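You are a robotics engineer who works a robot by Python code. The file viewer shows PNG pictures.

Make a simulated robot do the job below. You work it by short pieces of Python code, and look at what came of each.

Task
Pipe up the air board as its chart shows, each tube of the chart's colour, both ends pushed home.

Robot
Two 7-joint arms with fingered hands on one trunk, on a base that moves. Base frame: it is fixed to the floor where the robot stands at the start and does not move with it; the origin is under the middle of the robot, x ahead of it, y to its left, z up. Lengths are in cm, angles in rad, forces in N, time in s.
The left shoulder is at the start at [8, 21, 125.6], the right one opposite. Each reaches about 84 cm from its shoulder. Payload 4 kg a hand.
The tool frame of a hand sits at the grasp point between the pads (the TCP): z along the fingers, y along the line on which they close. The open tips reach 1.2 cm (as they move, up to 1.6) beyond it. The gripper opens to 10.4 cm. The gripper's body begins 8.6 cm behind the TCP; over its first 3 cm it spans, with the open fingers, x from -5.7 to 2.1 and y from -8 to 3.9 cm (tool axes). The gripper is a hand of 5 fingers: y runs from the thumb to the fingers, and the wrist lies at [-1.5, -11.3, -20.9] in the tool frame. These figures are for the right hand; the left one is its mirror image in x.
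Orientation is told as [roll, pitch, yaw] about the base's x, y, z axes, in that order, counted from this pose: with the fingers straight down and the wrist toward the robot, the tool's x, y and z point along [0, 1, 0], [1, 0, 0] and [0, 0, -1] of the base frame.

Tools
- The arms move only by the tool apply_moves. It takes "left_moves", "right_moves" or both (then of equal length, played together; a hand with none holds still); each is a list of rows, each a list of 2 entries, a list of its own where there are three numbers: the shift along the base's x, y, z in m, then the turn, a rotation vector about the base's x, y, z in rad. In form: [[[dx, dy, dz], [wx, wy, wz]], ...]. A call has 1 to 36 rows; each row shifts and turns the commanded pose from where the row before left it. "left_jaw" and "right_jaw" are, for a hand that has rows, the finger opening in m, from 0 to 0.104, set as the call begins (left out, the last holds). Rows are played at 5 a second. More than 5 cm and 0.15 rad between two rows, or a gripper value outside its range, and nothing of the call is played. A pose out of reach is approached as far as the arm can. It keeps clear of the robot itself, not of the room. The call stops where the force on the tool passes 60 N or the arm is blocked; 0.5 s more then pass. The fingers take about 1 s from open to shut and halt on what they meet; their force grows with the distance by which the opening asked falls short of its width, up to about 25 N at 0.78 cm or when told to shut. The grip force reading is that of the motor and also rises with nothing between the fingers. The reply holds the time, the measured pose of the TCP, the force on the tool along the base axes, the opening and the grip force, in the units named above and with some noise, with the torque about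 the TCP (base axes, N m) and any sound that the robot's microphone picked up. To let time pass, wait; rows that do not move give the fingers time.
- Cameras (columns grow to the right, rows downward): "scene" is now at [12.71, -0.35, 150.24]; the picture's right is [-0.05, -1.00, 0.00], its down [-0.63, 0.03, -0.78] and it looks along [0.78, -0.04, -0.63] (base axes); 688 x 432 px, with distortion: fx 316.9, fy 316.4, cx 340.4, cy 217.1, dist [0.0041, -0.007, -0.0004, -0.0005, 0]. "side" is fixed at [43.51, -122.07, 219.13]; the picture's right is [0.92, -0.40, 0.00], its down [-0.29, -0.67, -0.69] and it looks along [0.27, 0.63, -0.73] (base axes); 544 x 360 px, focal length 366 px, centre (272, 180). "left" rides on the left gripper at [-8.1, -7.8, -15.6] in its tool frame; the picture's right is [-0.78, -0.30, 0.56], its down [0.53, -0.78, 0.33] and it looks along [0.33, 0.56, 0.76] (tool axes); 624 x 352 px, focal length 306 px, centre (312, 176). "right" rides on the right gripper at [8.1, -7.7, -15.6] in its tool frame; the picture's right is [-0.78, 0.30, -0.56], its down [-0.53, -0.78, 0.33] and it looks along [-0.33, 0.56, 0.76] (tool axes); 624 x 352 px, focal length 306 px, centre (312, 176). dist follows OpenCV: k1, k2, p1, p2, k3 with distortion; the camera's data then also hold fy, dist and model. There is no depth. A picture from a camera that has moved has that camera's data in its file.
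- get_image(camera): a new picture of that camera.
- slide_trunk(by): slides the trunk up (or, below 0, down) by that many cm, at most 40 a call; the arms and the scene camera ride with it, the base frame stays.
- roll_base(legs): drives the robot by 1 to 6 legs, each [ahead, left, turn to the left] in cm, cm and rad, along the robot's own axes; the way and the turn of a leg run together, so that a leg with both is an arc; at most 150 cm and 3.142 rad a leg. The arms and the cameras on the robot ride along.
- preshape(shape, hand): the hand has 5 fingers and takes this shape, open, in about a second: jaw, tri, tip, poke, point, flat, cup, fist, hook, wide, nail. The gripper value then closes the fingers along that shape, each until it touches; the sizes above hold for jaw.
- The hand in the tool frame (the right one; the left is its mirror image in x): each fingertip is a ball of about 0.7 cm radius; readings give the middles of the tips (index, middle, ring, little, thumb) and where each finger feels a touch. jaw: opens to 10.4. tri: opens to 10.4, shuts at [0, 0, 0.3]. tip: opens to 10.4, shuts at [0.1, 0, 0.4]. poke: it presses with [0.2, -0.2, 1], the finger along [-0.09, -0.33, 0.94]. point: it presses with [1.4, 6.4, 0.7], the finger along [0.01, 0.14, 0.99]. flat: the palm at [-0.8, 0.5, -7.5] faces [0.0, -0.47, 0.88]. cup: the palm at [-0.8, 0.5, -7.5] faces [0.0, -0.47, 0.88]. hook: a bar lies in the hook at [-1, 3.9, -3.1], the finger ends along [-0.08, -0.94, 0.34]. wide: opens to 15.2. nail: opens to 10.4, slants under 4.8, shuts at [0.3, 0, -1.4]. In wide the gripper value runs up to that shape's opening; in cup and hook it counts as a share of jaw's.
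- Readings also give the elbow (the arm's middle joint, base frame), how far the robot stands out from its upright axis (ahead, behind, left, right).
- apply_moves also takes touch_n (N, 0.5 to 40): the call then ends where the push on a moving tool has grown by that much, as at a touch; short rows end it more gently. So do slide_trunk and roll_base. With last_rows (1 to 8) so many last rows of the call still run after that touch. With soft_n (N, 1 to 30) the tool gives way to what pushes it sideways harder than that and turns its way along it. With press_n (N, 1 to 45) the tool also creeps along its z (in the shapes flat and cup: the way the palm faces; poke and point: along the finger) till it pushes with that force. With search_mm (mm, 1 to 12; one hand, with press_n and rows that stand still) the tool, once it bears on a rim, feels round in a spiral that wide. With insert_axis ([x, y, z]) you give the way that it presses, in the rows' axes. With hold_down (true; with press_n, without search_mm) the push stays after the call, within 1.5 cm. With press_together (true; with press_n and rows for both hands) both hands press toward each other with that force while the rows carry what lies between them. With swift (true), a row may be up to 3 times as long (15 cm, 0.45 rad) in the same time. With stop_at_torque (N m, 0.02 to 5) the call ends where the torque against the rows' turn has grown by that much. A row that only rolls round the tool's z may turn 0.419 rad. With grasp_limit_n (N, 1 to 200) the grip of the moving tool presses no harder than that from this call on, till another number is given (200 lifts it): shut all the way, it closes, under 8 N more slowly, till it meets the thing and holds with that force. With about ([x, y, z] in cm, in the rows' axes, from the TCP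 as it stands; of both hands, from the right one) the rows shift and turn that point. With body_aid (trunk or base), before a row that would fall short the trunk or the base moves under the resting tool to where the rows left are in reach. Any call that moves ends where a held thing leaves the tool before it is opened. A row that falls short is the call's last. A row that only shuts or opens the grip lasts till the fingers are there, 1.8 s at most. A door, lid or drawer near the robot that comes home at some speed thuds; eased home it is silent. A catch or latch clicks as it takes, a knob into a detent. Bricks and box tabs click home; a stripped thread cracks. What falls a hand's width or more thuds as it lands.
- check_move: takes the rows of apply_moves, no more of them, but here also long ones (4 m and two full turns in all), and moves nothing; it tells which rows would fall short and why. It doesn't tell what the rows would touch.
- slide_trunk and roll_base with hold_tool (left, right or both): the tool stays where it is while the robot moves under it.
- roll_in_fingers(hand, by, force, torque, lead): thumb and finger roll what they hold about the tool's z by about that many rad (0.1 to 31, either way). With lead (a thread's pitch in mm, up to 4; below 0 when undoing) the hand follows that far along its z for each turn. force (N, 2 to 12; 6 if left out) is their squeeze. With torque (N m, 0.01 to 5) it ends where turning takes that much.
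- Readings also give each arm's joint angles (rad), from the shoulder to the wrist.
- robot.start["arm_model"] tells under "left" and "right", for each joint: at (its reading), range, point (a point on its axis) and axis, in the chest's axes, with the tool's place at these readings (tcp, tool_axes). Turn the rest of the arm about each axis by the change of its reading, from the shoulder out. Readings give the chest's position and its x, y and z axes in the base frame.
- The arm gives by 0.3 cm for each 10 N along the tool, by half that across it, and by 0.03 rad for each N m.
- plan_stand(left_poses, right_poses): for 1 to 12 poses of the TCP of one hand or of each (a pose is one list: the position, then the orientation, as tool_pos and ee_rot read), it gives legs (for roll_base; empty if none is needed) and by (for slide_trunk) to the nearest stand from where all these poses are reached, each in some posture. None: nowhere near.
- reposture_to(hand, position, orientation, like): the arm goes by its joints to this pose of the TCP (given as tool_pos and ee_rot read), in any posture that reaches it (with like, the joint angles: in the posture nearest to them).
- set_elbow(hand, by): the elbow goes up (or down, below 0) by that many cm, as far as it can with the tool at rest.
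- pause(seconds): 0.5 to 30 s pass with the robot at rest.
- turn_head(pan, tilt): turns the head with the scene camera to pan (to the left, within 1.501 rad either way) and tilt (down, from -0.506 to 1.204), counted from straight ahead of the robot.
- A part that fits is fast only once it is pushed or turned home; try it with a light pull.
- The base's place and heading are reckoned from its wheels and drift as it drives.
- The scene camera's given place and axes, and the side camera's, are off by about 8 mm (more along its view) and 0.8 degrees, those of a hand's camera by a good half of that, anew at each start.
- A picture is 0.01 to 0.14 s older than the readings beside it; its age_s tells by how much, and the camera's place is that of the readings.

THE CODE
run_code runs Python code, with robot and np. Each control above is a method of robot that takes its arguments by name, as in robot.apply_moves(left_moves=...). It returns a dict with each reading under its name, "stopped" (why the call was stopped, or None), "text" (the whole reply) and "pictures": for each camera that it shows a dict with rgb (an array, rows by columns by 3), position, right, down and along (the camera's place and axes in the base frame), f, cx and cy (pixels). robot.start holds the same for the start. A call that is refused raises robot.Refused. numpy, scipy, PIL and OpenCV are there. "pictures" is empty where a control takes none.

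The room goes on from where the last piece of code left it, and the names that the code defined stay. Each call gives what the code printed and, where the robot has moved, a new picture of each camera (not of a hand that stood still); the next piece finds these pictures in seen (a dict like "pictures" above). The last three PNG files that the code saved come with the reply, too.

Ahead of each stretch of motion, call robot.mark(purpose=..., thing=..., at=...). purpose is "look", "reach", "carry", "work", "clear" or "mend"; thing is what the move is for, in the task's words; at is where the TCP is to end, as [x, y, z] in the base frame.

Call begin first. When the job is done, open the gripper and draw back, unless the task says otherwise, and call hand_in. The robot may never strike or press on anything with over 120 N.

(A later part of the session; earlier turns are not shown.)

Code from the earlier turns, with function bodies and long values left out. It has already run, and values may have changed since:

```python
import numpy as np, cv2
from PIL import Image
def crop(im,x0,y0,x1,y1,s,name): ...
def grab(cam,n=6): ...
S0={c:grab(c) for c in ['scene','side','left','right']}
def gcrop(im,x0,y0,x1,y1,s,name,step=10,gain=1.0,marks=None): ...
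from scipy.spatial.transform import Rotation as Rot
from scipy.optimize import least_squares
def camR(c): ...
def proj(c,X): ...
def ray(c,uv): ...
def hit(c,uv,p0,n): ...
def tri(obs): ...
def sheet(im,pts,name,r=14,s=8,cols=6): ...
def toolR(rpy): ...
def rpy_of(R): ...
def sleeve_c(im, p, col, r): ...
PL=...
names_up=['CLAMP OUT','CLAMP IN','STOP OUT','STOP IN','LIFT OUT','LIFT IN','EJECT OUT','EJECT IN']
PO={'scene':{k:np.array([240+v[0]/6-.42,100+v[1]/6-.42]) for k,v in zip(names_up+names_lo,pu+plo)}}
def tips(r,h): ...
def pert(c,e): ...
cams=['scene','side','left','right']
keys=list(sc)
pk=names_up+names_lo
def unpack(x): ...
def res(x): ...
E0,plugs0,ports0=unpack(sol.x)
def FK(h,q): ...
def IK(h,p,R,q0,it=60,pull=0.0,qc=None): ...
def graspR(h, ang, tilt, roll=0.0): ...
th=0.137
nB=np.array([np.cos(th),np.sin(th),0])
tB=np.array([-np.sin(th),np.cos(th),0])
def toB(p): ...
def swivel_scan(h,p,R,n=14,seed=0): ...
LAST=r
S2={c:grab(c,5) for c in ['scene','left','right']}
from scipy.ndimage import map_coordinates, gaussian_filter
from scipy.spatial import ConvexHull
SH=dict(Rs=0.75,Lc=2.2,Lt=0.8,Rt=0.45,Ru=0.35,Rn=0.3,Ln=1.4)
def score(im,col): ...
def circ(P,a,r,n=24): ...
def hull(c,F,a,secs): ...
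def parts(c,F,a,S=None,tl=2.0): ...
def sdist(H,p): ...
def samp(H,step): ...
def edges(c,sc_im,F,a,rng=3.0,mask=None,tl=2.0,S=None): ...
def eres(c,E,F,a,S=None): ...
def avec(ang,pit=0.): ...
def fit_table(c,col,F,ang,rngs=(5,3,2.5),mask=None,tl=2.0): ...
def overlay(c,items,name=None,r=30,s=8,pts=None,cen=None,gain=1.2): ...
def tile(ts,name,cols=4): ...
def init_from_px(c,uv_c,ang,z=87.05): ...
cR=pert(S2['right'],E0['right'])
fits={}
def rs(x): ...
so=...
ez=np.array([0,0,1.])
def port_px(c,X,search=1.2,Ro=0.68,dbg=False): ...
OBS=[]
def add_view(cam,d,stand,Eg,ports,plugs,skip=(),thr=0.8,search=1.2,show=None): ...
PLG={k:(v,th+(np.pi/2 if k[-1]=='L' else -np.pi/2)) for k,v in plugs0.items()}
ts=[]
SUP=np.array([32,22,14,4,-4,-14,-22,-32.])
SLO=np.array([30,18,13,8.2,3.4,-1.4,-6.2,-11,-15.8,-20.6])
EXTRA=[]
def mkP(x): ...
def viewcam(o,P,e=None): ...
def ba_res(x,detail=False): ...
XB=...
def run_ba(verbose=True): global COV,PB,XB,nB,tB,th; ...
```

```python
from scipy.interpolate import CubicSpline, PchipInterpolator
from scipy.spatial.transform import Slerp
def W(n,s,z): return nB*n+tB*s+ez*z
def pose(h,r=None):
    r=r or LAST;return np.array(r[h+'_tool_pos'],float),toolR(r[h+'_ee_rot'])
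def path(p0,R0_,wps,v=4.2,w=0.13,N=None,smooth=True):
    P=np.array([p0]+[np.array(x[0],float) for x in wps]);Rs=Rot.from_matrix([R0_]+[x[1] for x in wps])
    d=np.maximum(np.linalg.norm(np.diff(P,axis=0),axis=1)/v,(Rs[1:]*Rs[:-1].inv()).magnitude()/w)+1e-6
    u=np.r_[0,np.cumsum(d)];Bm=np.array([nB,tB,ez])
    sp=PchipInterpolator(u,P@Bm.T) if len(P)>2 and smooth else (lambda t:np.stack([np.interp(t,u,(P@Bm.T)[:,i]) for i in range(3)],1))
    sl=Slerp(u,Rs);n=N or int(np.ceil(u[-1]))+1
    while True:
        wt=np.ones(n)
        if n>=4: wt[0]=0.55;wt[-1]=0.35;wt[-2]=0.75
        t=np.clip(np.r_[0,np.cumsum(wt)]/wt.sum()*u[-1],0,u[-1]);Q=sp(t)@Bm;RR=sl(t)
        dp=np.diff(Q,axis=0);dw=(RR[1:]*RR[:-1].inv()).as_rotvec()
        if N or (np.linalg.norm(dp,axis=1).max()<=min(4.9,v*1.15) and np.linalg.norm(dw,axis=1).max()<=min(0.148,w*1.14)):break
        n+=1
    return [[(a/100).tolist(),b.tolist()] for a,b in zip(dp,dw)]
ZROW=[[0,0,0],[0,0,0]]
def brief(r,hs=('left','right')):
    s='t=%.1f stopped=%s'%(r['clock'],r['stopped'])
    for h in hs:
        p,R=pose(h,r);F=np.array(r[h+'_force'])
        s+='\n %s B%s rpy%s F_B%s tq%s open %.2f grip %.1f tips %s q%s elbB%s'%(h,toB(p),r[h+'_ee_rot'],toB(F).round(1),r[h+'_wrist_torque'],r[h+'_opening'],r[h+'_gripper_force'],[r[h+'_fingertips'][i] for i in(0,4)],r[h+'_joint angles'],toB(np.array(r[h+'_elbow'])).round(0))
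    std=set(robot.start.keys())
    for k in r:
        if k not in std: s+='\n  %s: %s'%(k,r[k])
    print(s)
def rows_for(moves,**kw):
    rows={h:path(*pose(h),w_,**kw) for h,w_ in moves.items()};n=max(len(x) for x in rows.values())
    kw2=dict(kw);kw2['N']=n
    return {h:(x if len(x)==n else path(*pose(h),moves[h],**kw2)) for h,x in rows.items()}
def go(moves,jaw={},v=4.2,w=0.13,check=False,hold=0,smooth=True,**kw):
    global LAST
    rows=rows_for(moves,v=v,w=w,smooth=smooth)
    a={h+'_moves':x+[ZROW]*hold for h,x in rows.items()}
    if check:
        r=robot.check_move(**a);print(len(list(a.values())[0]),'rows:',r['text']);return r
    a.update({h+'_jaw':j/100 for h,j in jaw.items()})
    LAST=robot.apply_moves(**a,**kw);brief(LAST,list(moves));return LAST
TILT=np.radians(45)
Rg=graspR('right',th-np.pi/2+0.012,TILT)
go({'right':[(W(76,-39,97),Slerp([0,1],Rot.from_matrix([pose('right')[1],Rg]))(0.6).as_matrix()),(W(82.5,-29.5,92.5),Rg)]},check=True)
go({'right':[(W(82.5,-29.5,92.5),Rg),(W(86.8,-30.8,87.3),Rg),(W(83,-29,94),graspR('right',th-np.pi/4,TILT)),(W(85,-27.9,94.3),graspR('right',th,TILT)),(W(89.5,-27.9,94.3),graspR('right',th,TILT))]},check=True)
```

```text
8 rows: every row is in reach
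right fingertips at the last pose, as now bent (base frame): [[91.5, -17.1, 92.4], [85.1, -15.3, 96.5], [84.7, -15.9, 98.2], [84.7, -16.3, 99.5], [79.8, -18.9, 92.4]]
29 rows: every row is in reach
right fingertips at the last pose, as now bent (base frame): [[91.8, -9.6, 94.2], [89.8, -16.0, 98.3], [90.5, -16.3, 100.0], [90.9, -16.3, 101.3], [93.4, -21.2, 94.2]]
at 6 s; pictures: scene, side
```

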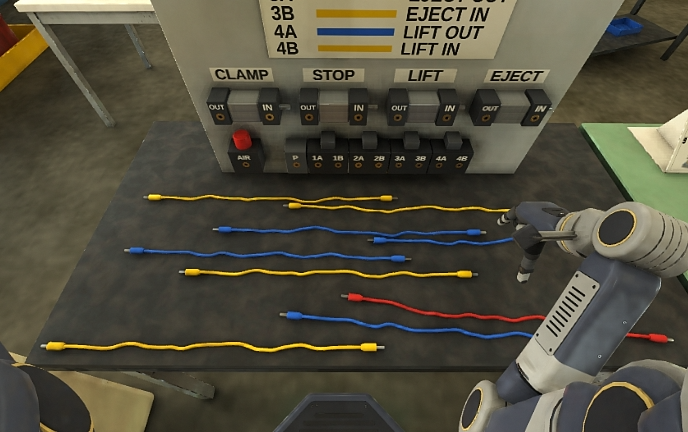

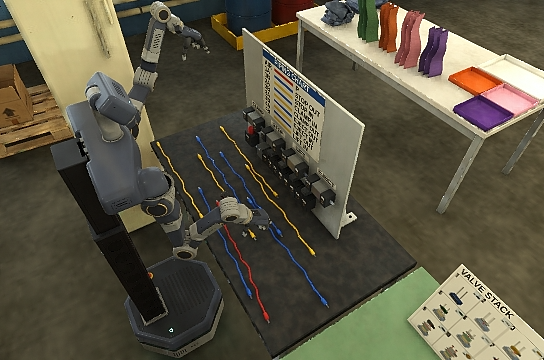

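```python
robot.mark(purpose="reach",thing="yellow tube for 2B, right end",at=W(82.5,-29.5,92.5).tolist())
go({'right':[(W(76,-39,97),Slerp([0,1],Rot.from_matrix([pose('right')[1],Rg]))(0.6).as_matrix()),(W(82.5,-29.5,92.5),Rg)]},jaw={'right':2.7})
S3={c:grab(c,4) for c in['right','scene','side']}
gcrop(S3['right']['rgb'],0,0,624,352,2.5,'a.png',step=20,gain=1.3)
```

```text
t=8.4 stopped=None
 right B[ 82.477 -29.696  92.49 ] rpy[-0.78, 0.002, 0.155] F_B[ 0.1 -0.7 -1. ] tq[0.01, 0.02, -0.02] open 2.42 grip 0.1 tips [[0.03, 1.95, 0.37], [0.0, -2.14, 0.29]] q[-0.3, 0.607, -0.45, 1.246, -0.705, -1.621, 0.304] elbB[ 50. -36. 100.]
  right joints allow a turn about the tool's z of: [1.222, -2.094]
at 8 s; pictures: scene, right, side, a.png
```

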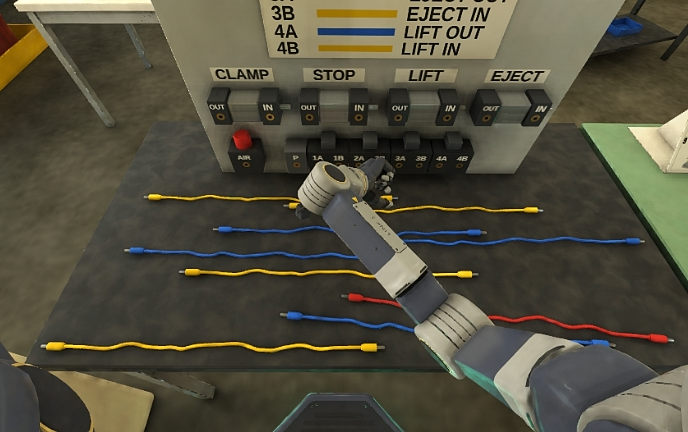

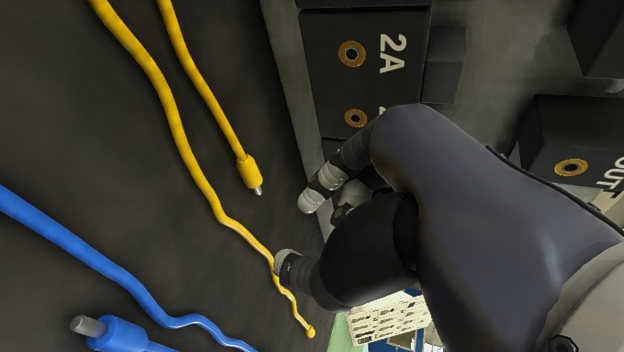

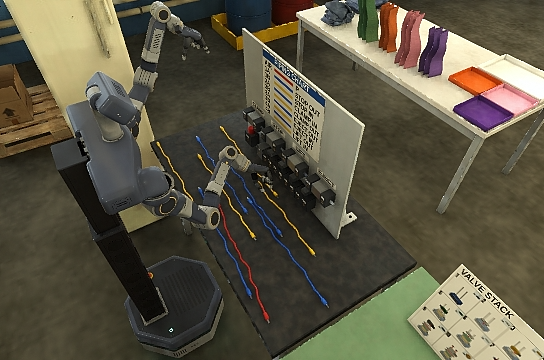

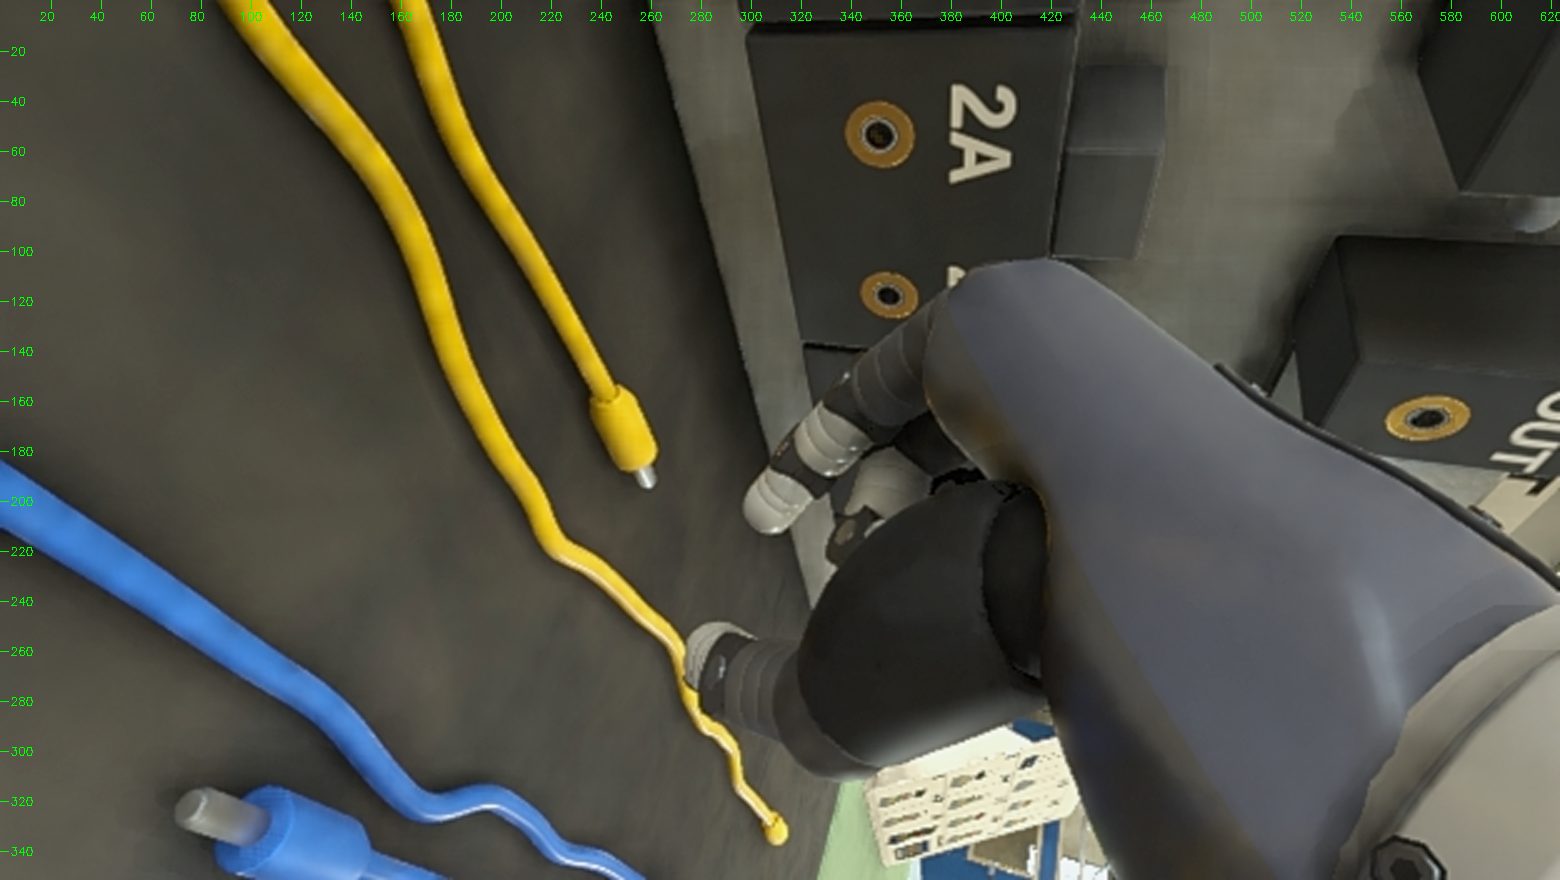

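```python
def plgs(): return {k:(PB['plugs'][k],ANG[k]) for k in keys if k not in MOVED}
MOVED=set()
ANG={k:th+(np.pi/2 if k[-1]=='L' else -np.pi/2) for k in keys}
for k,d in{'B3L':-.03,'B3R':-.025,'RL':-.15,'RR':-.125,'B4L':-.097,'B4R':-.045,'Y1R':.012,'B1R':.01}.items():ANG[k]+=d
o=add_view('right',S3['right'],1,PB['E'],PB['ports'],plgs());print(o['ports'],o['plugs'],o.get('ang'),ANG['Y1R'])
c=pert(S3['right'],PB['E']['right']);Tp=tips(LAST,'right')
a=gcrop(S3['right']['rgb'],230,100,420,320,6,'a.png',gain=1.5,marks=list(proj(c,Tp))+list(o['ports'].values())+list(o['plugs'].values()))
print(proj(c,Tp))
c=pert(S3['side'],PB['E']['side'])
b=gcrop(S3['side']['rgb'],215,140,295,205,10,None,gain=1.7,marks=list(proj(c,Tp)))
c=pert(S3['scene'],PB['E']['scene'])
b2=gcrop(S3['scene']['rgb'],335,145,415,210,10,None,gain=1.7,marks=list(proj(c,Tp)))
tile([b,b2],'b.png',2)
```

```text
{} {'Y2R': array([309.332, 330.337])} {'Y2R': np.float64(-1.4632164645856602)} -1.420118252550009
[[307.056 203.164]
 [363.828 225.502]
 [398.603 242.917]
 [426.562 253.57 ]
 [286.378 262.892]]
at 8 s; pictures: a.png, b.png
```

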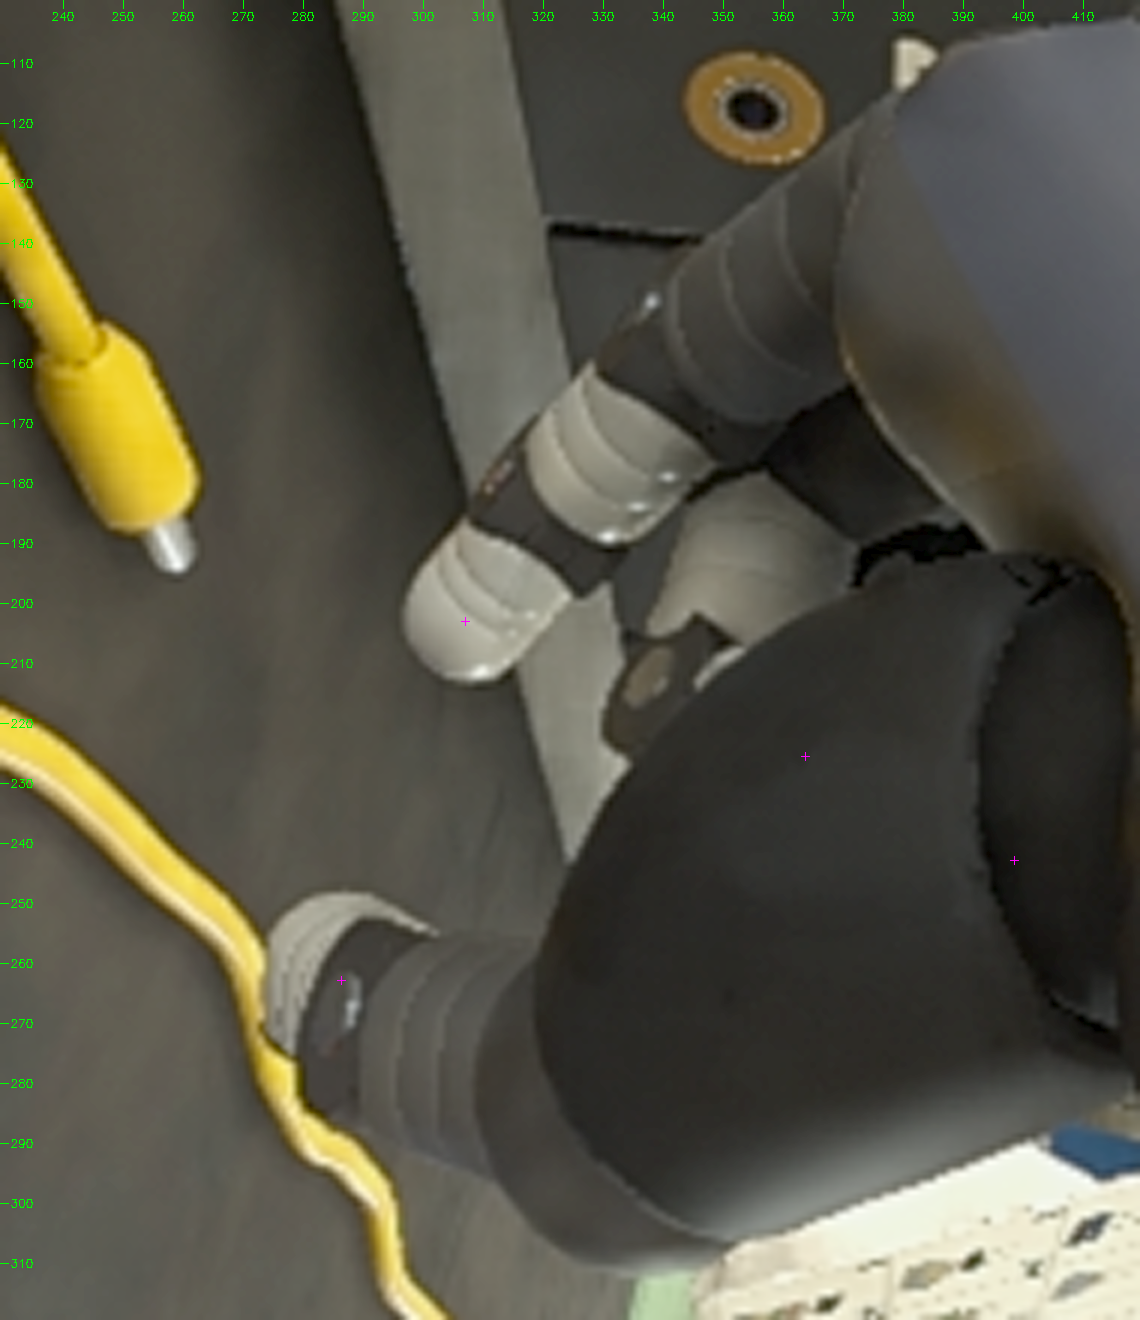

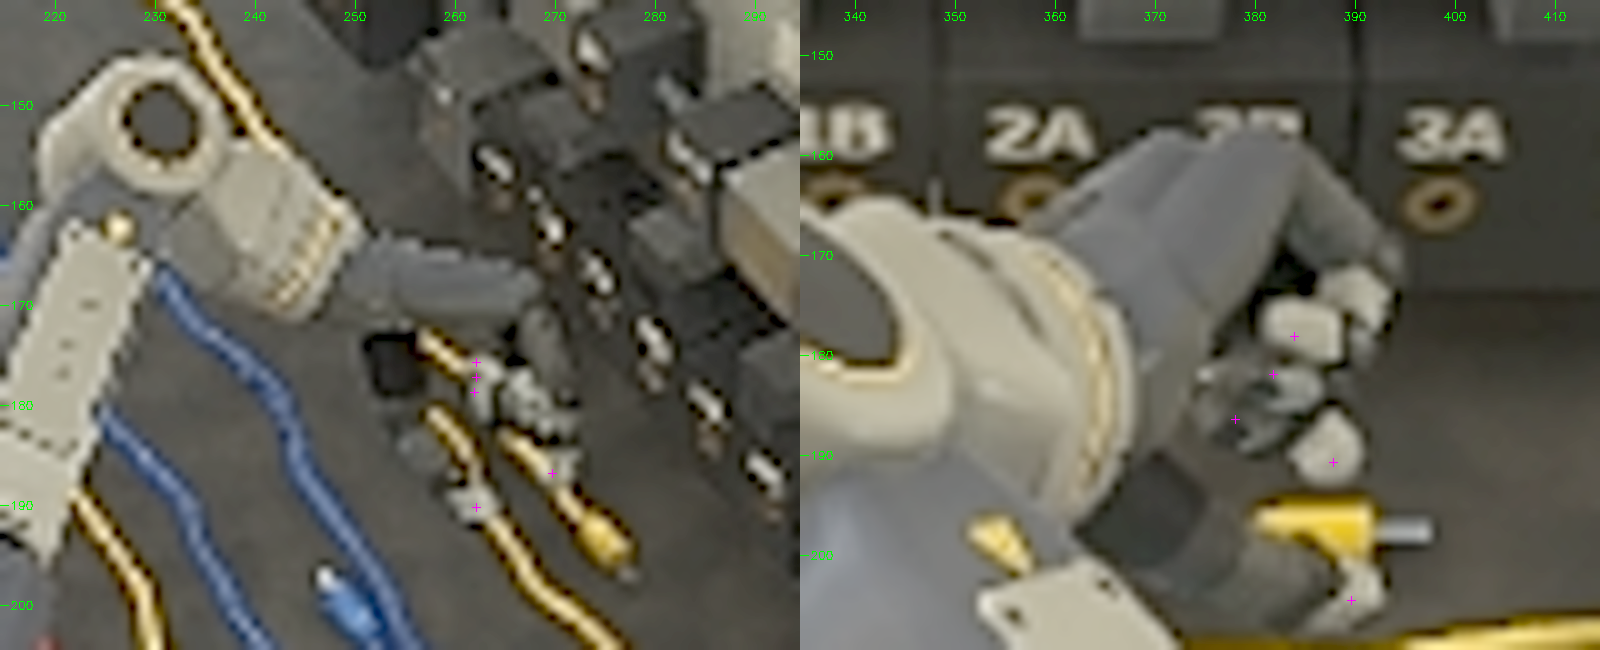

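```python
def port_px(c,X,search=1.2,Ro=0.78,Ri=0.42):
    im=c['rgb'].astype(float);s=im[...,0]-im[...,2]
    h=0.04;g=np.arange(-(search+1.2),search+1.2+1e-6,h);U,V=np.meshgrid(g,g)
    p=proj(c,X+U.ravel()[:,None]*-tB+V.ravel()[:,None]*-ez)
    Wp=map_coordinates(s,p[:,::-1].T,order=1,mode='constant',cval=0).reshape(U.shape).astype(np.float32)
    bl=np.linalg.norm(X-c['position'])/c['f']*0.8/h
    gt=np.arange(-1.2,1.2+1e-6,h);rr=np.hypot(*np.meshgrid(gt,gt));Tm=gaussian_filter(((rr<Ro)&(rr>Ri)).astype(np.float32),bl)
    M=cv2.matchTemplate(Wp,Tm,cv2.TM_CCOEFF_NORMED);i,j=np.unravel_index(np.argmax(M),M.shape)
    if not(0<i<M.shape[0]-1 and 0<j<M.shape[1]-1): return None,0
    f=lambda a,b,d:0.5*(a-d)/(a-2*b+d)
    u=g[0]+1.2+(j+f(*M[i,j-1:j+2]))*h;v=g[0]+1.2+(i+f(*M[i-1:i+2,j]))*h
    Xp=X-u*tB-v*ez;uv=proj(c,Xp)[0];e=proj(c,circ(Xp,nB,0.85,8))
    if e.min()<0 or e[:,0].max()>im.shape[1]-1 or e[:,1].max()>im.shape[0]-1: return None,0
    return uv,float(M[i,j])
c=pert(S3['right'],PB['E']['right'])
for k in['2A','2B','LIFT OUT']:
    print(k,proj(c,PB['ports'][k]),[(Ro,port_px(c,PB['ports'][k],Ro=Ro)) for Ro in(0.7,0.75,0.8,0.85)])
f=fit_table(c,'Y',PB['plugs']['Y1R']+avec(ANG['Y1R'])*1.35,ANG['Y1R'],rngs=(8,5,3,2.5));print(toB(f[0]-avec(f[1])*1.35),f[1]-ANG['Y1R'],f[2],f[4])
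overlay(c,[(f[0],avec(f[1])),(PB['plugs']['Y1R']+avec(ANG['Y1R'])*1.35,avec(ANG['Y1R']))],'a.png',r=45,pts=f[3]);
```

```text
2A [[351.747  49.806]] [(0.7, (array([351.591,  53.702]), 0.8333826065063477)), (0.75, (array([351.548,  53.713]), 0.9202020168304443)), (0.8, (array([351.492,  53.75 ]), 0.9777033925056458)), (0.85, (array([351.478,  53.758]), 0.9855470657348633))]
2B [[355.83  114.569]] [(0.7, (array([355.272, 117.882]), 0.8336148262023926)), (0.75, (array([355.264, 117.882]), 0.912391722202301)), (0.8, (array([355.239, 117.895]), 0.9661177396774292)), (0.85, (array([355.241, 117.891]), 0.9811320900917053))]
LIFT OUT [[569.946 162.784]] [(0.7, (array([570.205, 166.942]), 0.8288853764533997)), (0.75, (array([570.211, 166.96 ]), 0.910613477230072)), (0.8, (array([570.179, 166.99 ]), 0.9673646092414856)), (0.85, (array([570.202, 167.007]), 0.9841803312301636))]
[ 86.453 -30.036  86.908] 0.005081310914341275 0.21007928097098588 -0.3568974165584562
at 8 s; pictures: a.png
```

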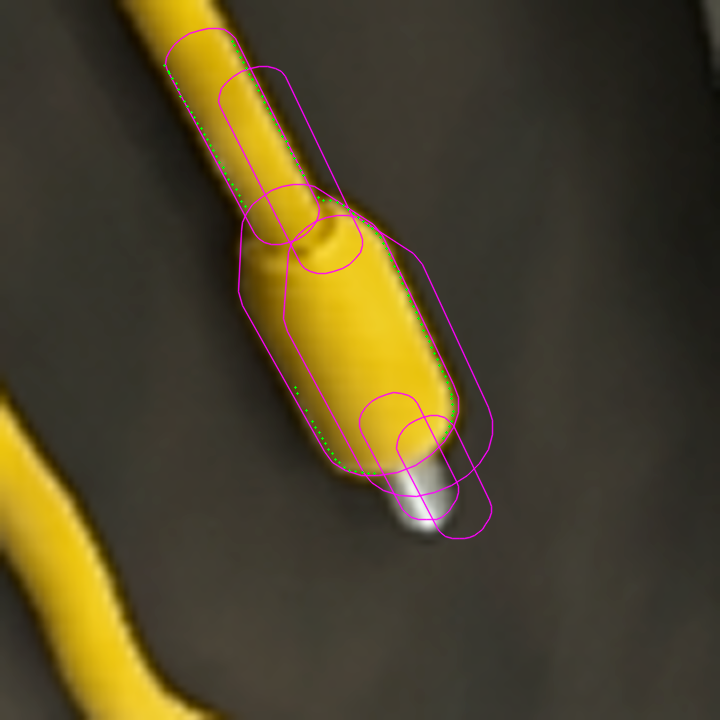

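```python
import inspect
port_px.__defaults__=(1.2,0.83,0.43)
def edges(c,sc_im,F,a,rng=3.0,mask=None,tl=2.0,S=None):
    Ps=parts(c,F,a,S,tl);Pl=parts(c,F,a,S,tl+3);out=[]
    ref=np.percentile(map_coordinates(sc_im,proj(c,[F-a*d for d in np.linspace(0.3,4,12)])[:,::-1].T,order=1,mode='nearest'),75)
    for j in(0,1):
        p,n=samp(Ps[j],0.8)
        ok=sdist(Ps[1-j],p)>0.8
        if j==1: ok&=sdist(Pl[1],p)>-0.2
        else: ok&=sdist(Ps[2],p)>0.6
        p,n=p[ok],n[ok];t=np.arange(-rng-1.5,rng+1.51,0.25)
        for pi,ni in zip(p,n):
            q=pi+t[:,None]*ni
            if q.min()<1 or q[:,0].max()>sc_im.shape[1]-2 or q[:,1].max()>sc_im.shape[0]-2:continue
            v=map_coordinates(sc_im,q[:,::-1].T,order=1)
            g=np.gradient(v);k=6+np.argmin(g[6:-6]);lo=v[k:k+10].min();hi=v[max(0,k-8):k+1].max()
            if hi-lo<0.2*ref or lo>0.3*ref:continue
            m=(hi+lo)/2;cr=np.where((v[:-1]>=m)&(v[1:]<m))[0]
            if not len(cr):continue
            i=cr[np.argmin(abs(cr-k))];e=pi+(t[i]+0.25*(v[i]-m)/(v[i]-v[i+1]))*ni
            if mask is not None and mask[int(round(e[1])),int(round(e[0]))]:continue
            out.append((e[0],e[1],j))
    return np.array(out).reshape(-1,3)
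OBS.pop();OBS[0]['plugs'].pop('Y1R',0);OBS[0]['plugs'].pop('Y2L',0)
for o in OBS[:6]:
    c=viewcam(o,PB)
    for k in list(o['ports']):
        uv,q=port_px(c,PB['ports'][k],0.6)
        if uv is not None:o['ports'][k]=uv
XB=XB[:88+6*len(OBS)]
c=pert(S3['right'],PB['E']['right'])
f=fit_table(c,'Y',PB['plugs']['Y1R']+avec(ANG['Y1R'])*1.35,ANG['Y1R'],rngs=(8,5,3,2.5));print(toB(f[0]-avec(f[1])*1.35),f[1]-ANG['Y1R'],f[2],f[4])
overlay(c,[(f[0],avec(f[1]))],'a.png',r=45,pts=f[3])
o=add_view('right',S3['right'],1,PB['E'],PB['ports'],{});o['plugs']['Y1R']=proj(c,f[0]-avec(f[1])*1.35)[0];print(list(o['ports']))
o=add_view('scene',S3['scene'],1,PB['E'],PB['ports'],plgs(),thr=0.85,search=0.6,skip=('Y1R','Y2L','B2L','B4R'));print(list(o['ports']),list(o['plugs']))
KN=[]
def known_res(P):
    return np.concatenate([(proj(pert(d,P['E'][cam]),X)[0]-uv)/sg for cam,d,X,uv,sg in KN])
KN+=[('right',S3['right'],Tp[0],np.array([307.7,202.3]),1.0),('right',S3['right'],Tp[4],np.array([287.5,261.8]),1.5),('scene',S3['scene'],Tp[0],np.array([387.4,189.7]),0.6)]
EXTRA.append(known_res)
run_ba();print(toB(PB['plugs']['Y1R']),{k:toB(PB['ports'][k]) for k in['2A','2B']})
```

```text
[ 86.466 -30.07   86.908] 0.008335110643386878 0.3324482971167651 -0.42020971366740484
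['LIFT OUT', '2A', '2B']
['CLAMP OUT', 'CLAMP IN', 'STOP OUT', 'STOP IN', 'LIFT OUT', 'LIFT IN', 'EJECT OUT', 'EJECT IN', 'AIR', 'P', '3A', '3B', '4A', '4B'] ['Y1L', 'Y2R', 'B1R', 'B2R', 'Y3L', 'Y3R', 'RL', 'RR', 'B4L', 'Y4L', 'Y4R']
scene [ 0.064  0.97  -0.722] [15.356 -1.966  3.212] sd [0.152 0.169 0.128] [2.097 1.812 1.904]
side [-0.198  0.232  0.272] [ 8.987 -0.891 -0.263] sd [0.486 0.534 0.378] [3.276 3.155 3.306]
left [-0.006  0.228 -0.138] [-2.889  1.193  0.982] sd [0.162 0.177 0.162] [2.644 2.593 2.483]
right [0.568 0.323 0.562] [ 1.485  5.276 -1.447] sd [0.081 0.078 0.132] [2.588 2.199 2.308]
zt,th,n,s,zu,zl,du [ 86.855   0.14   90.622 -26.531 107.525  94.107   0.077] sd [0.103 0.003 0.149 0.231 0.096 0.089 0.045] odo [-0.198  0.04   0.004]
ds [ 0.     0.007  0.002  0.01   0.005  0.009  0.016  0.043  0.004  0.006 -0.01  -0.013 -0.045 -0.018 -0.002 -0.01  -0.014  0.005]
[(0, 'scene', 33, 0.21), (1, 'scene', 33, 0.29), (2, 'left', 8, 0.12), (3, 'left', 7, 0.09), (4, 'right', 4, 0.1), (5, 'right', 6, 0.14), (6, 'side', 30, 0.41), (7, 'right', 4, 0.13), (8, 'scene', 25, 0.07)]
[ 86.471 -30.229  86.855] {'2A': array([ 90.622, -23.176,  94.107]), '2B': array([ 90.622, -27.949,  94.107])}
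at 8 s; pictures: a.png
```

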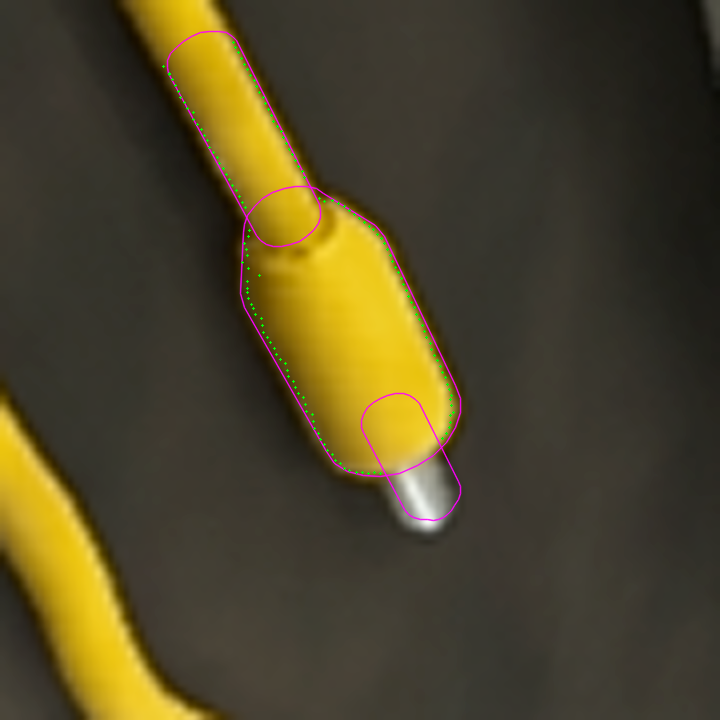

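```python
p,R=pose('right')
cs=pert(S3['scene'],PB['E']['scene']);cr=pert(S3['right'],PB['E']['right']);cd=pert(S3['side'],PB['E']['side'])
def toT(X,p=None,R=None,h='right'):
    if p is None:p,R=pose(h)
    return (np.array(X)-p)@R
for uv,x in[((382,157),-4.8),((382,157),-4.2),((371,157.5),-1.5),((371,157.5),-2.8),((393.5,168),-4.5),((393.5,168),-4.0)]:
    print('scene',uv,x,toT(hit(cs,uv,p+R[:,0]*x,R[:,0])))
for uv,x in[((395,105),1.5),((395,105),1.0),((415,103),1.0),((415,103),0),((345,142),0.5),((315,171),0.3)]:
    print('hand',uv,x,toT(hit(cr,uv,p+R[:,0]*x,R[:,0])))
print(LAST['stands out'],LAST['robot x, y, heading'],toB(np.r_[LAST['robot x, y, heading'][:2],0]))
print('block bottom',toB(hit(cr,(320,137.5),PB['ports']['2B'],nB)),toB(hit(cr,(299,14),PB['ports']['2B'],nB)),'top',toB(hit(cr,(430,10),PB['ports']['2B'],nB)))
```

```text
scene (382, 157) -4.8 [-4.8    3.138 -7.865]
scene (382, 157) -4.2 [-4.2    4.272 -6.941]
scene (371, 157.5) -1.5 [-1.5    5.941 -7.195]
scene (371, 157.5) -2.8 [-2.8    3.638 -9.001]
scene (393.5, 168) -4.5 [-4.5    3.214 -3.446]
scene (393.5, 168) -4.0 [-4.     4.149 -2.601]
hand (395, 105) 1.5 [ 1.5    3.661 -8.117]
hand (395, 105) 1.0 [ 1.     4.631 -7.476]
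hand (415, 103) 1.0 [ 1.     3.727 -8.81 ]
hand (415, 103) 0 [ 0.     5.523 -7.74 ]
hand (345, 142) 0.5 [ 0.5    5.182 -2.835]
hand (315, 171) 0.3 [0.3   4.395 0.35 ]
[60.5, 27.0, 51.7, 28.9] [28.92, -15.09, 0.141] [ 26.529 -18.981   0.   ]
block bottom [ 90.622 -30.384  91.142] [ 90.622 -20.989  91.304] top [ 90.622 -20.944  98.048]
at 8 s; pictures: none, as the robot has not moved
```

```python
for uv in[(176,120),(183,148),(192,168),(200,183),(210,198),(220,217),(235,226),(250,240)]:
    print(uv,toB(hit(cr,uv,[0,0,PB['zt']-0.39],ez)))
f=fit_table(cr,'Y',PB['plugs']['Y1R']+avec(ANG['Y1R'])*1.35,ANG['Y1R'],rngs=(3,2.5));print(toB(f[0]),f[1]-th+np.pi/2)
print('nose tip',toB(hit(cr,(258.6,191.5),[0,0,PB['zt']],ez)))
```

```text
(176, 120) [ 83.652 -23.036  86.465]
(183, 148) [ 83.031 -24.487  86.465]
(192, 168) [ 82.761 -25.859  86.465]
(200, 183) [ 82.608 -27.08   86.465]
(210, 198) [ 82.557 -28.592  86.465]
(220, 217) [ 82.314 -30.525  86.465]
(235, 226) [ 82.874 -32.724  86.465]
(250, 240) [ 83.277 -35.756  86.465]
[ 86.404 -31.59   86.855] 0.01944746839595357
nose tip [ 86.291 -32.874  86.855]
at 8 s; pictures: none, as the robot has not moved
```

```python
PT={'right':np.array([0.02,-0.07,0.33]),'left':np.array([-0.02,-0.07,0.3])}
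Rg=graspR('right',th-np.pi/2+0.01,TILT,np.radians(5))
tcp=lambda h,G,R:np.array(G)-R@PT[h]
robot.mark(purpose="reach",thing="yellow tube for 2B, right end",at=tcp('right',W(86.25,-30.1,87.0),Rg).tolist())
go({'right':[(tcp('right',W(85.7,-30.05,89.8),Rg),Rg),(tcp('right',W(86.25,-30.1,88.3),Rg),Rg),(tcp('right',W(86.25,-30.1,86.5),Rg),Rg)]},v=0.5,touch_n=2.5)
print(toB(tips(LAST,'right')[0]),toB(tips(LAST,'right')[4]))
S4={c:grab(c,3) for c in['right']}
gcrop(S4['right']['rgb'],200,130,400,330,5,'a.png',step=20,gain=1.4);
```

```text
t=12.4 stopped=stopped in row 17 (right hand): the force on the tool changed by as much as was asked; the commanded pose now lies on the row's line, as far along as the tool got
 right B[ 86.332 -29.811  87.3  ] rpy[-0.79, -0.086, 0.149] F_B[ 0.5 -0.4  1.2] tq[0.0, 0.03, -0.01] open 2.65 grip 0.1 tips [[0.03, 1.95, 0.37], [-0.18, -2.22, 0.38]] q[-0.311, 0.641, -0.464, 0.976, -0.761, -1.419, 0.527] elbB[ 50. -36. 101.]
  right_touch: [None, None, None, None, [0.24, -2.6, 1.25]]
  right joints allow a turn about the tool's z of: [0.873, -1.92]
  stopped in row 17 (right hand): the force on the tool changed by as much as was asked; the commanded pose now lies on the row's line, as far along as the tool got
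[ 88.302 -30.035  87.187] [ 84.136 -30.227  86.97 ]
at 12 s; pictures: scene, right, side, a.png
```

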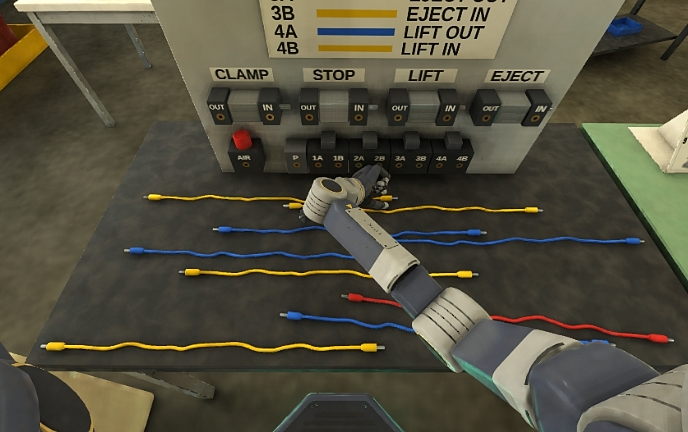

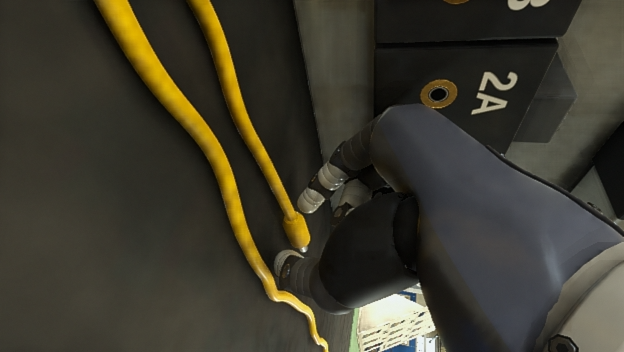

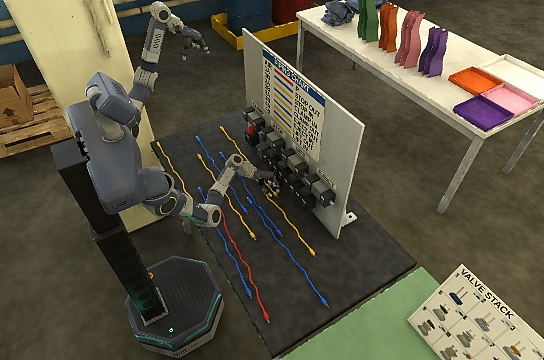

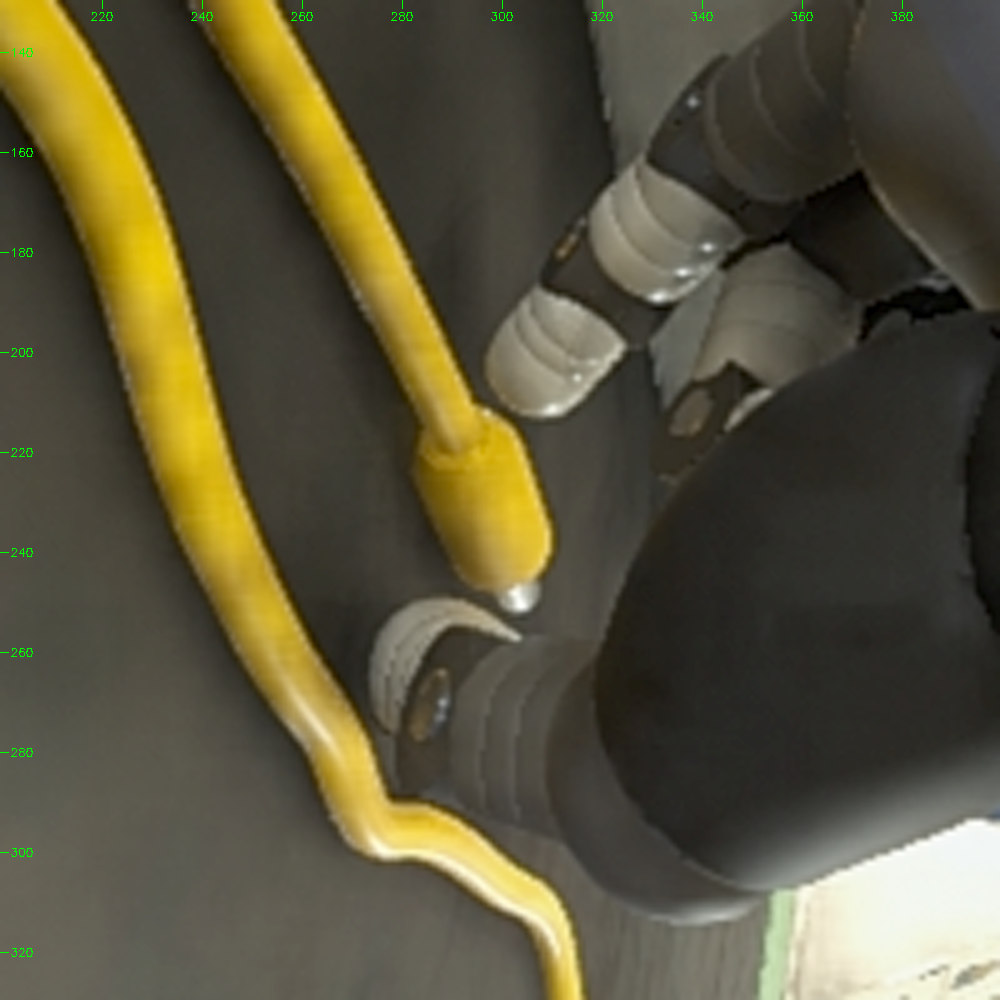

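```python
p,R=pose('right');print('touch pt',toB(p+R@np.array([0.24,-2.6,1.25])))
c=pert(S4['right'],PB['E']['right'])
f=fit_table(c,'Y',PB['plugs']['Y1R']+avec(ANG['Y1R'])*1.35,ANG['Y1R'],rngs=(5,3,2.5));print(toB(f[0]),f[1]-th+np.pi/2,f[2],f[4])
o=add_view('right',S4['right'],1,PB['E'],PB['ports'],{});o['plugs']['Y1R']=proj(c,f[0]-avec(f[1])*1.35)[0];print(list(o['ports']))
robot.mark(purpose="reach",thing="yellow tube for 2B, right end",at=p.tolist())
LAST=robot.apply_moves(right_moves=[ZROW]*2,right_jaw=0.0);brief(LAST,['right'])
print(toB(tips(LAST,'right')[0]),toB(tips(LAST,'right')[4]))
S5={c:grab(c,3) for c in['right']}
gcrop(S5['right']['rgb'],200,130,400,330,5,'a.png',step=20,gain=1.4);
```

```text
touch pt [ 83.839 -30.552  86.03 ]
[ 86.305 -31.141  86.855] 0.019208170405904612 0.459601584529473 -0.48790885917350035
['2A']
t=14.3 stopped=None
 right B[ 86.328 -29.77   87.31 ] rpy[-0.79, -0.087, 0.149] F_B[ 0.8 -0.5  2. ] tq[0.02, 0.01, 0.01] open 0.71 grip 11.2 tips [[0.18, 0.87, 0.42], [-0.13, -1.33, 0.3]] q[-0.311, 0.639, -0.464, 0.976, -0.763, -1.419, 0.529] elbB[ 50. -36. 101.]
  left_mean force: [-0.07, -0.14, 0.13]
  right_mean force: [0.19, -0.3, 1.11]
  right_touch: [[0.16, 0.5, 0.39], None, None, None, [0.18, -0.84, 0.37]]
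  right joints allow a turn about the tool's z of: [0.873, -1.92]
[ 87.233 -29.933  86.964] [ 85.016 -30.086  87.076]
at 14 s; pictures: scene, right, side, a.png
```

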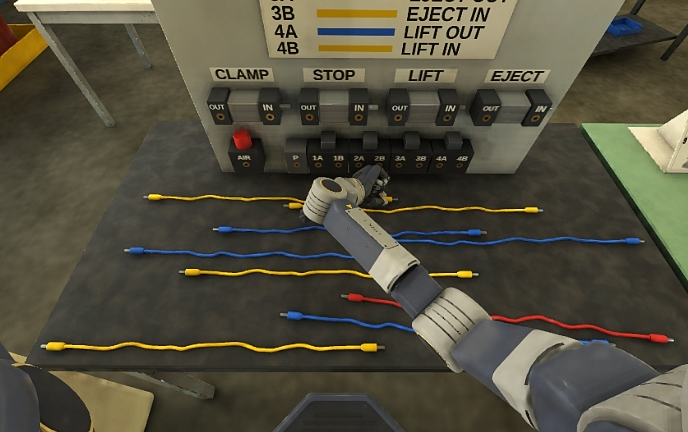

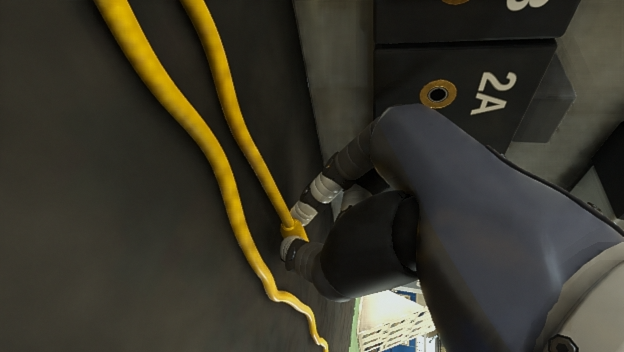

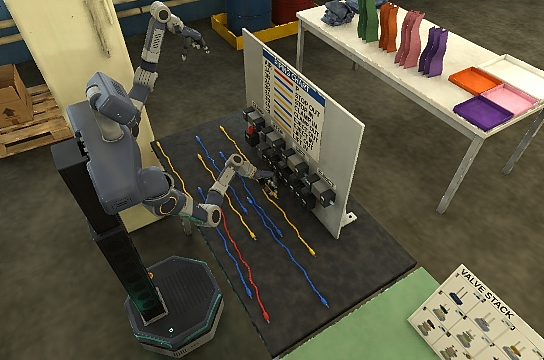

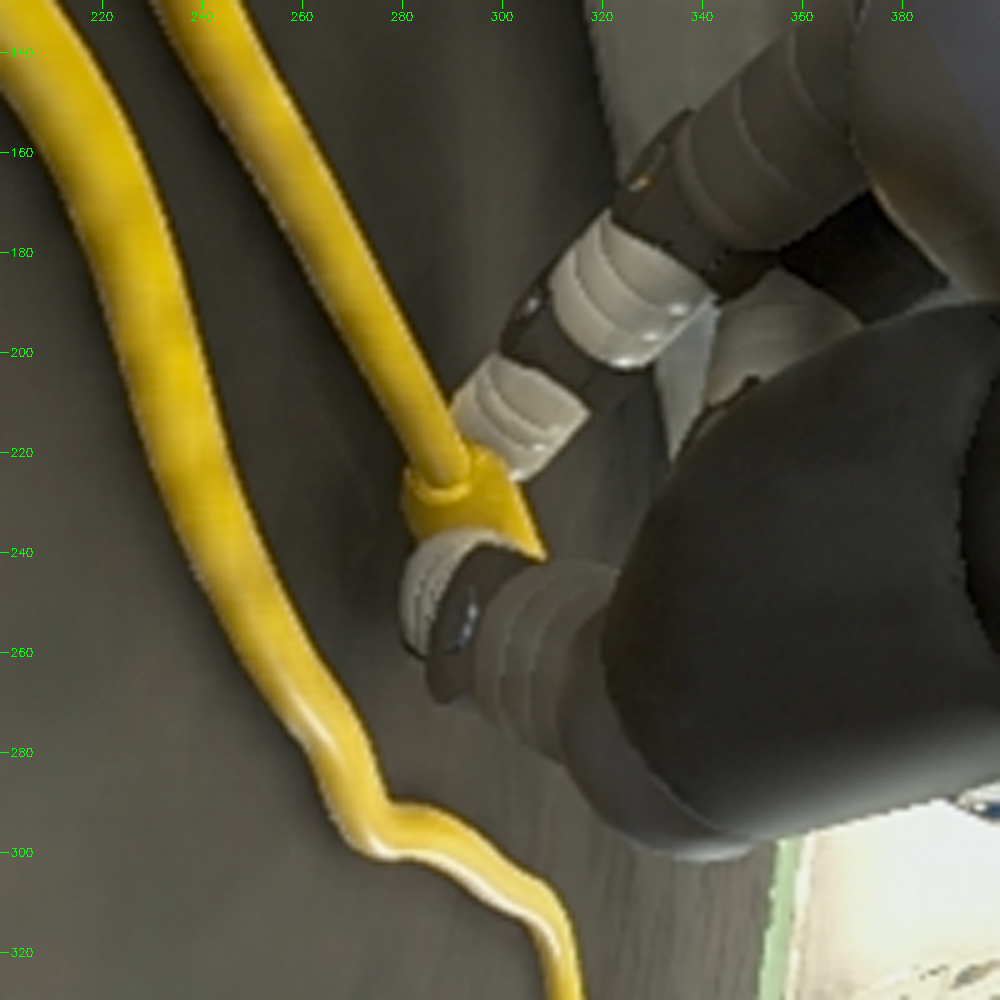

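```python
run_ba();print(toB(PB['plugs']['Y1R']),{k:toB(PB['ports'][k]) for k in['2A','2B']})
S5['scene']=grab('scene',4)
c=pert(S5['right'],PB['E']['right']);cs=pert(S5['scene'],PB['E']['scene'])
F0=PB['plugs']['Y1R']+avec(ANG['Y1R'])*1.35-nB*0.2
def thumbmask(c,col):
    im=c['rgb'].astype(float);s=score(c['rgb'],col);m=np.zeros(s.shape,np.uint8)
    return m
mask=np.zeros((352,624),np.uint8);cv2.fillPoly(mask,[np.array([(279,240),(286,234),(296,233),(305,236),(312,242),(330,300),(270,300)])],1)
f=fit_table(c,'Y',F0,ANG['Y1R'],rngs=(5,3,2.5),mask=mask);print(toB(f[0]),f[1]-th+np.pi/2,f[2],f[4])
a=overlay(c,[(f[0],avec(f[1]))],r=40,s=9,pts=f[3]);b=overlay(cs,[(f[0],avec(f[1]))],r=20,s=18,gain=1.5);tile([a,b],'a.png',2)
p,R=pose('right');print(toT(f[0]),avec(f[1])@R)
```

```text
scene [ 0.079  1.001 -0.619] [15.017 -1.94   3.165] sd [0.15  0.163 0.11 ] [2.05  1.758 1.776]
side [-0.191  0.263  0.275] [ 9.083 -1.379  0.135] sd [0.485 0.543 0.378] [3.324 3.106 3.21 ]
left [ 0.024  0.213 -0.047] [-3.326  1.341  0.811] sd [0.163 0.168 0.151] [2.574 2.647 2.422]
right [0.569 0.351 0.676] [ 0.755  5.728 -1.13 ] sd [0.078 0.073 0.116] [2.428 2.154 2.029]
zt,th,n,s,zu,zl,du [ 86.741   0.14   90.679 -26.533 107.436  94.037   0.09 ] sd [0.085 0.002 0.117 0.221 0.087 0.079 0.042] odo [-0.214  0.053  0.004]
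ds [ 0.002  0.007  0.003  0.009  0.002  0.007  0.013  0.035  0.005  0.008 -0.01  -0.013 -0.038 -0.016 -0.002 -0.009 -0.013  0.005]
[(0, 'scene', 33, 0.21), (1, 'scene', 33, 0.27), (2, 'left', 8, 0.11), (3, 'left', 7, 0.1), (4, 'right', 4, 0.09), (5, 'right', 6, 0.14), (6, 'side', 30, 0.42), (7, 'right', 4, 0.18), (8, 'scene', 25, 0.07), (9, 'right', 2, 0.17)]
[ 86.557 -30.286  86.741] {'2A': array([ 90.679, -23.171,  94.037]), '2B': array([ 90.679, -27.949,  94.037])}
[ 86.109 -31.484  86.741] 0.038745923873874766 0.37488107023745554 -0.39221657016353495
[-0.826 -0.288  1.61 ] [-0.702  0.03   0.712]
at 14 s; pictures: a.png
```

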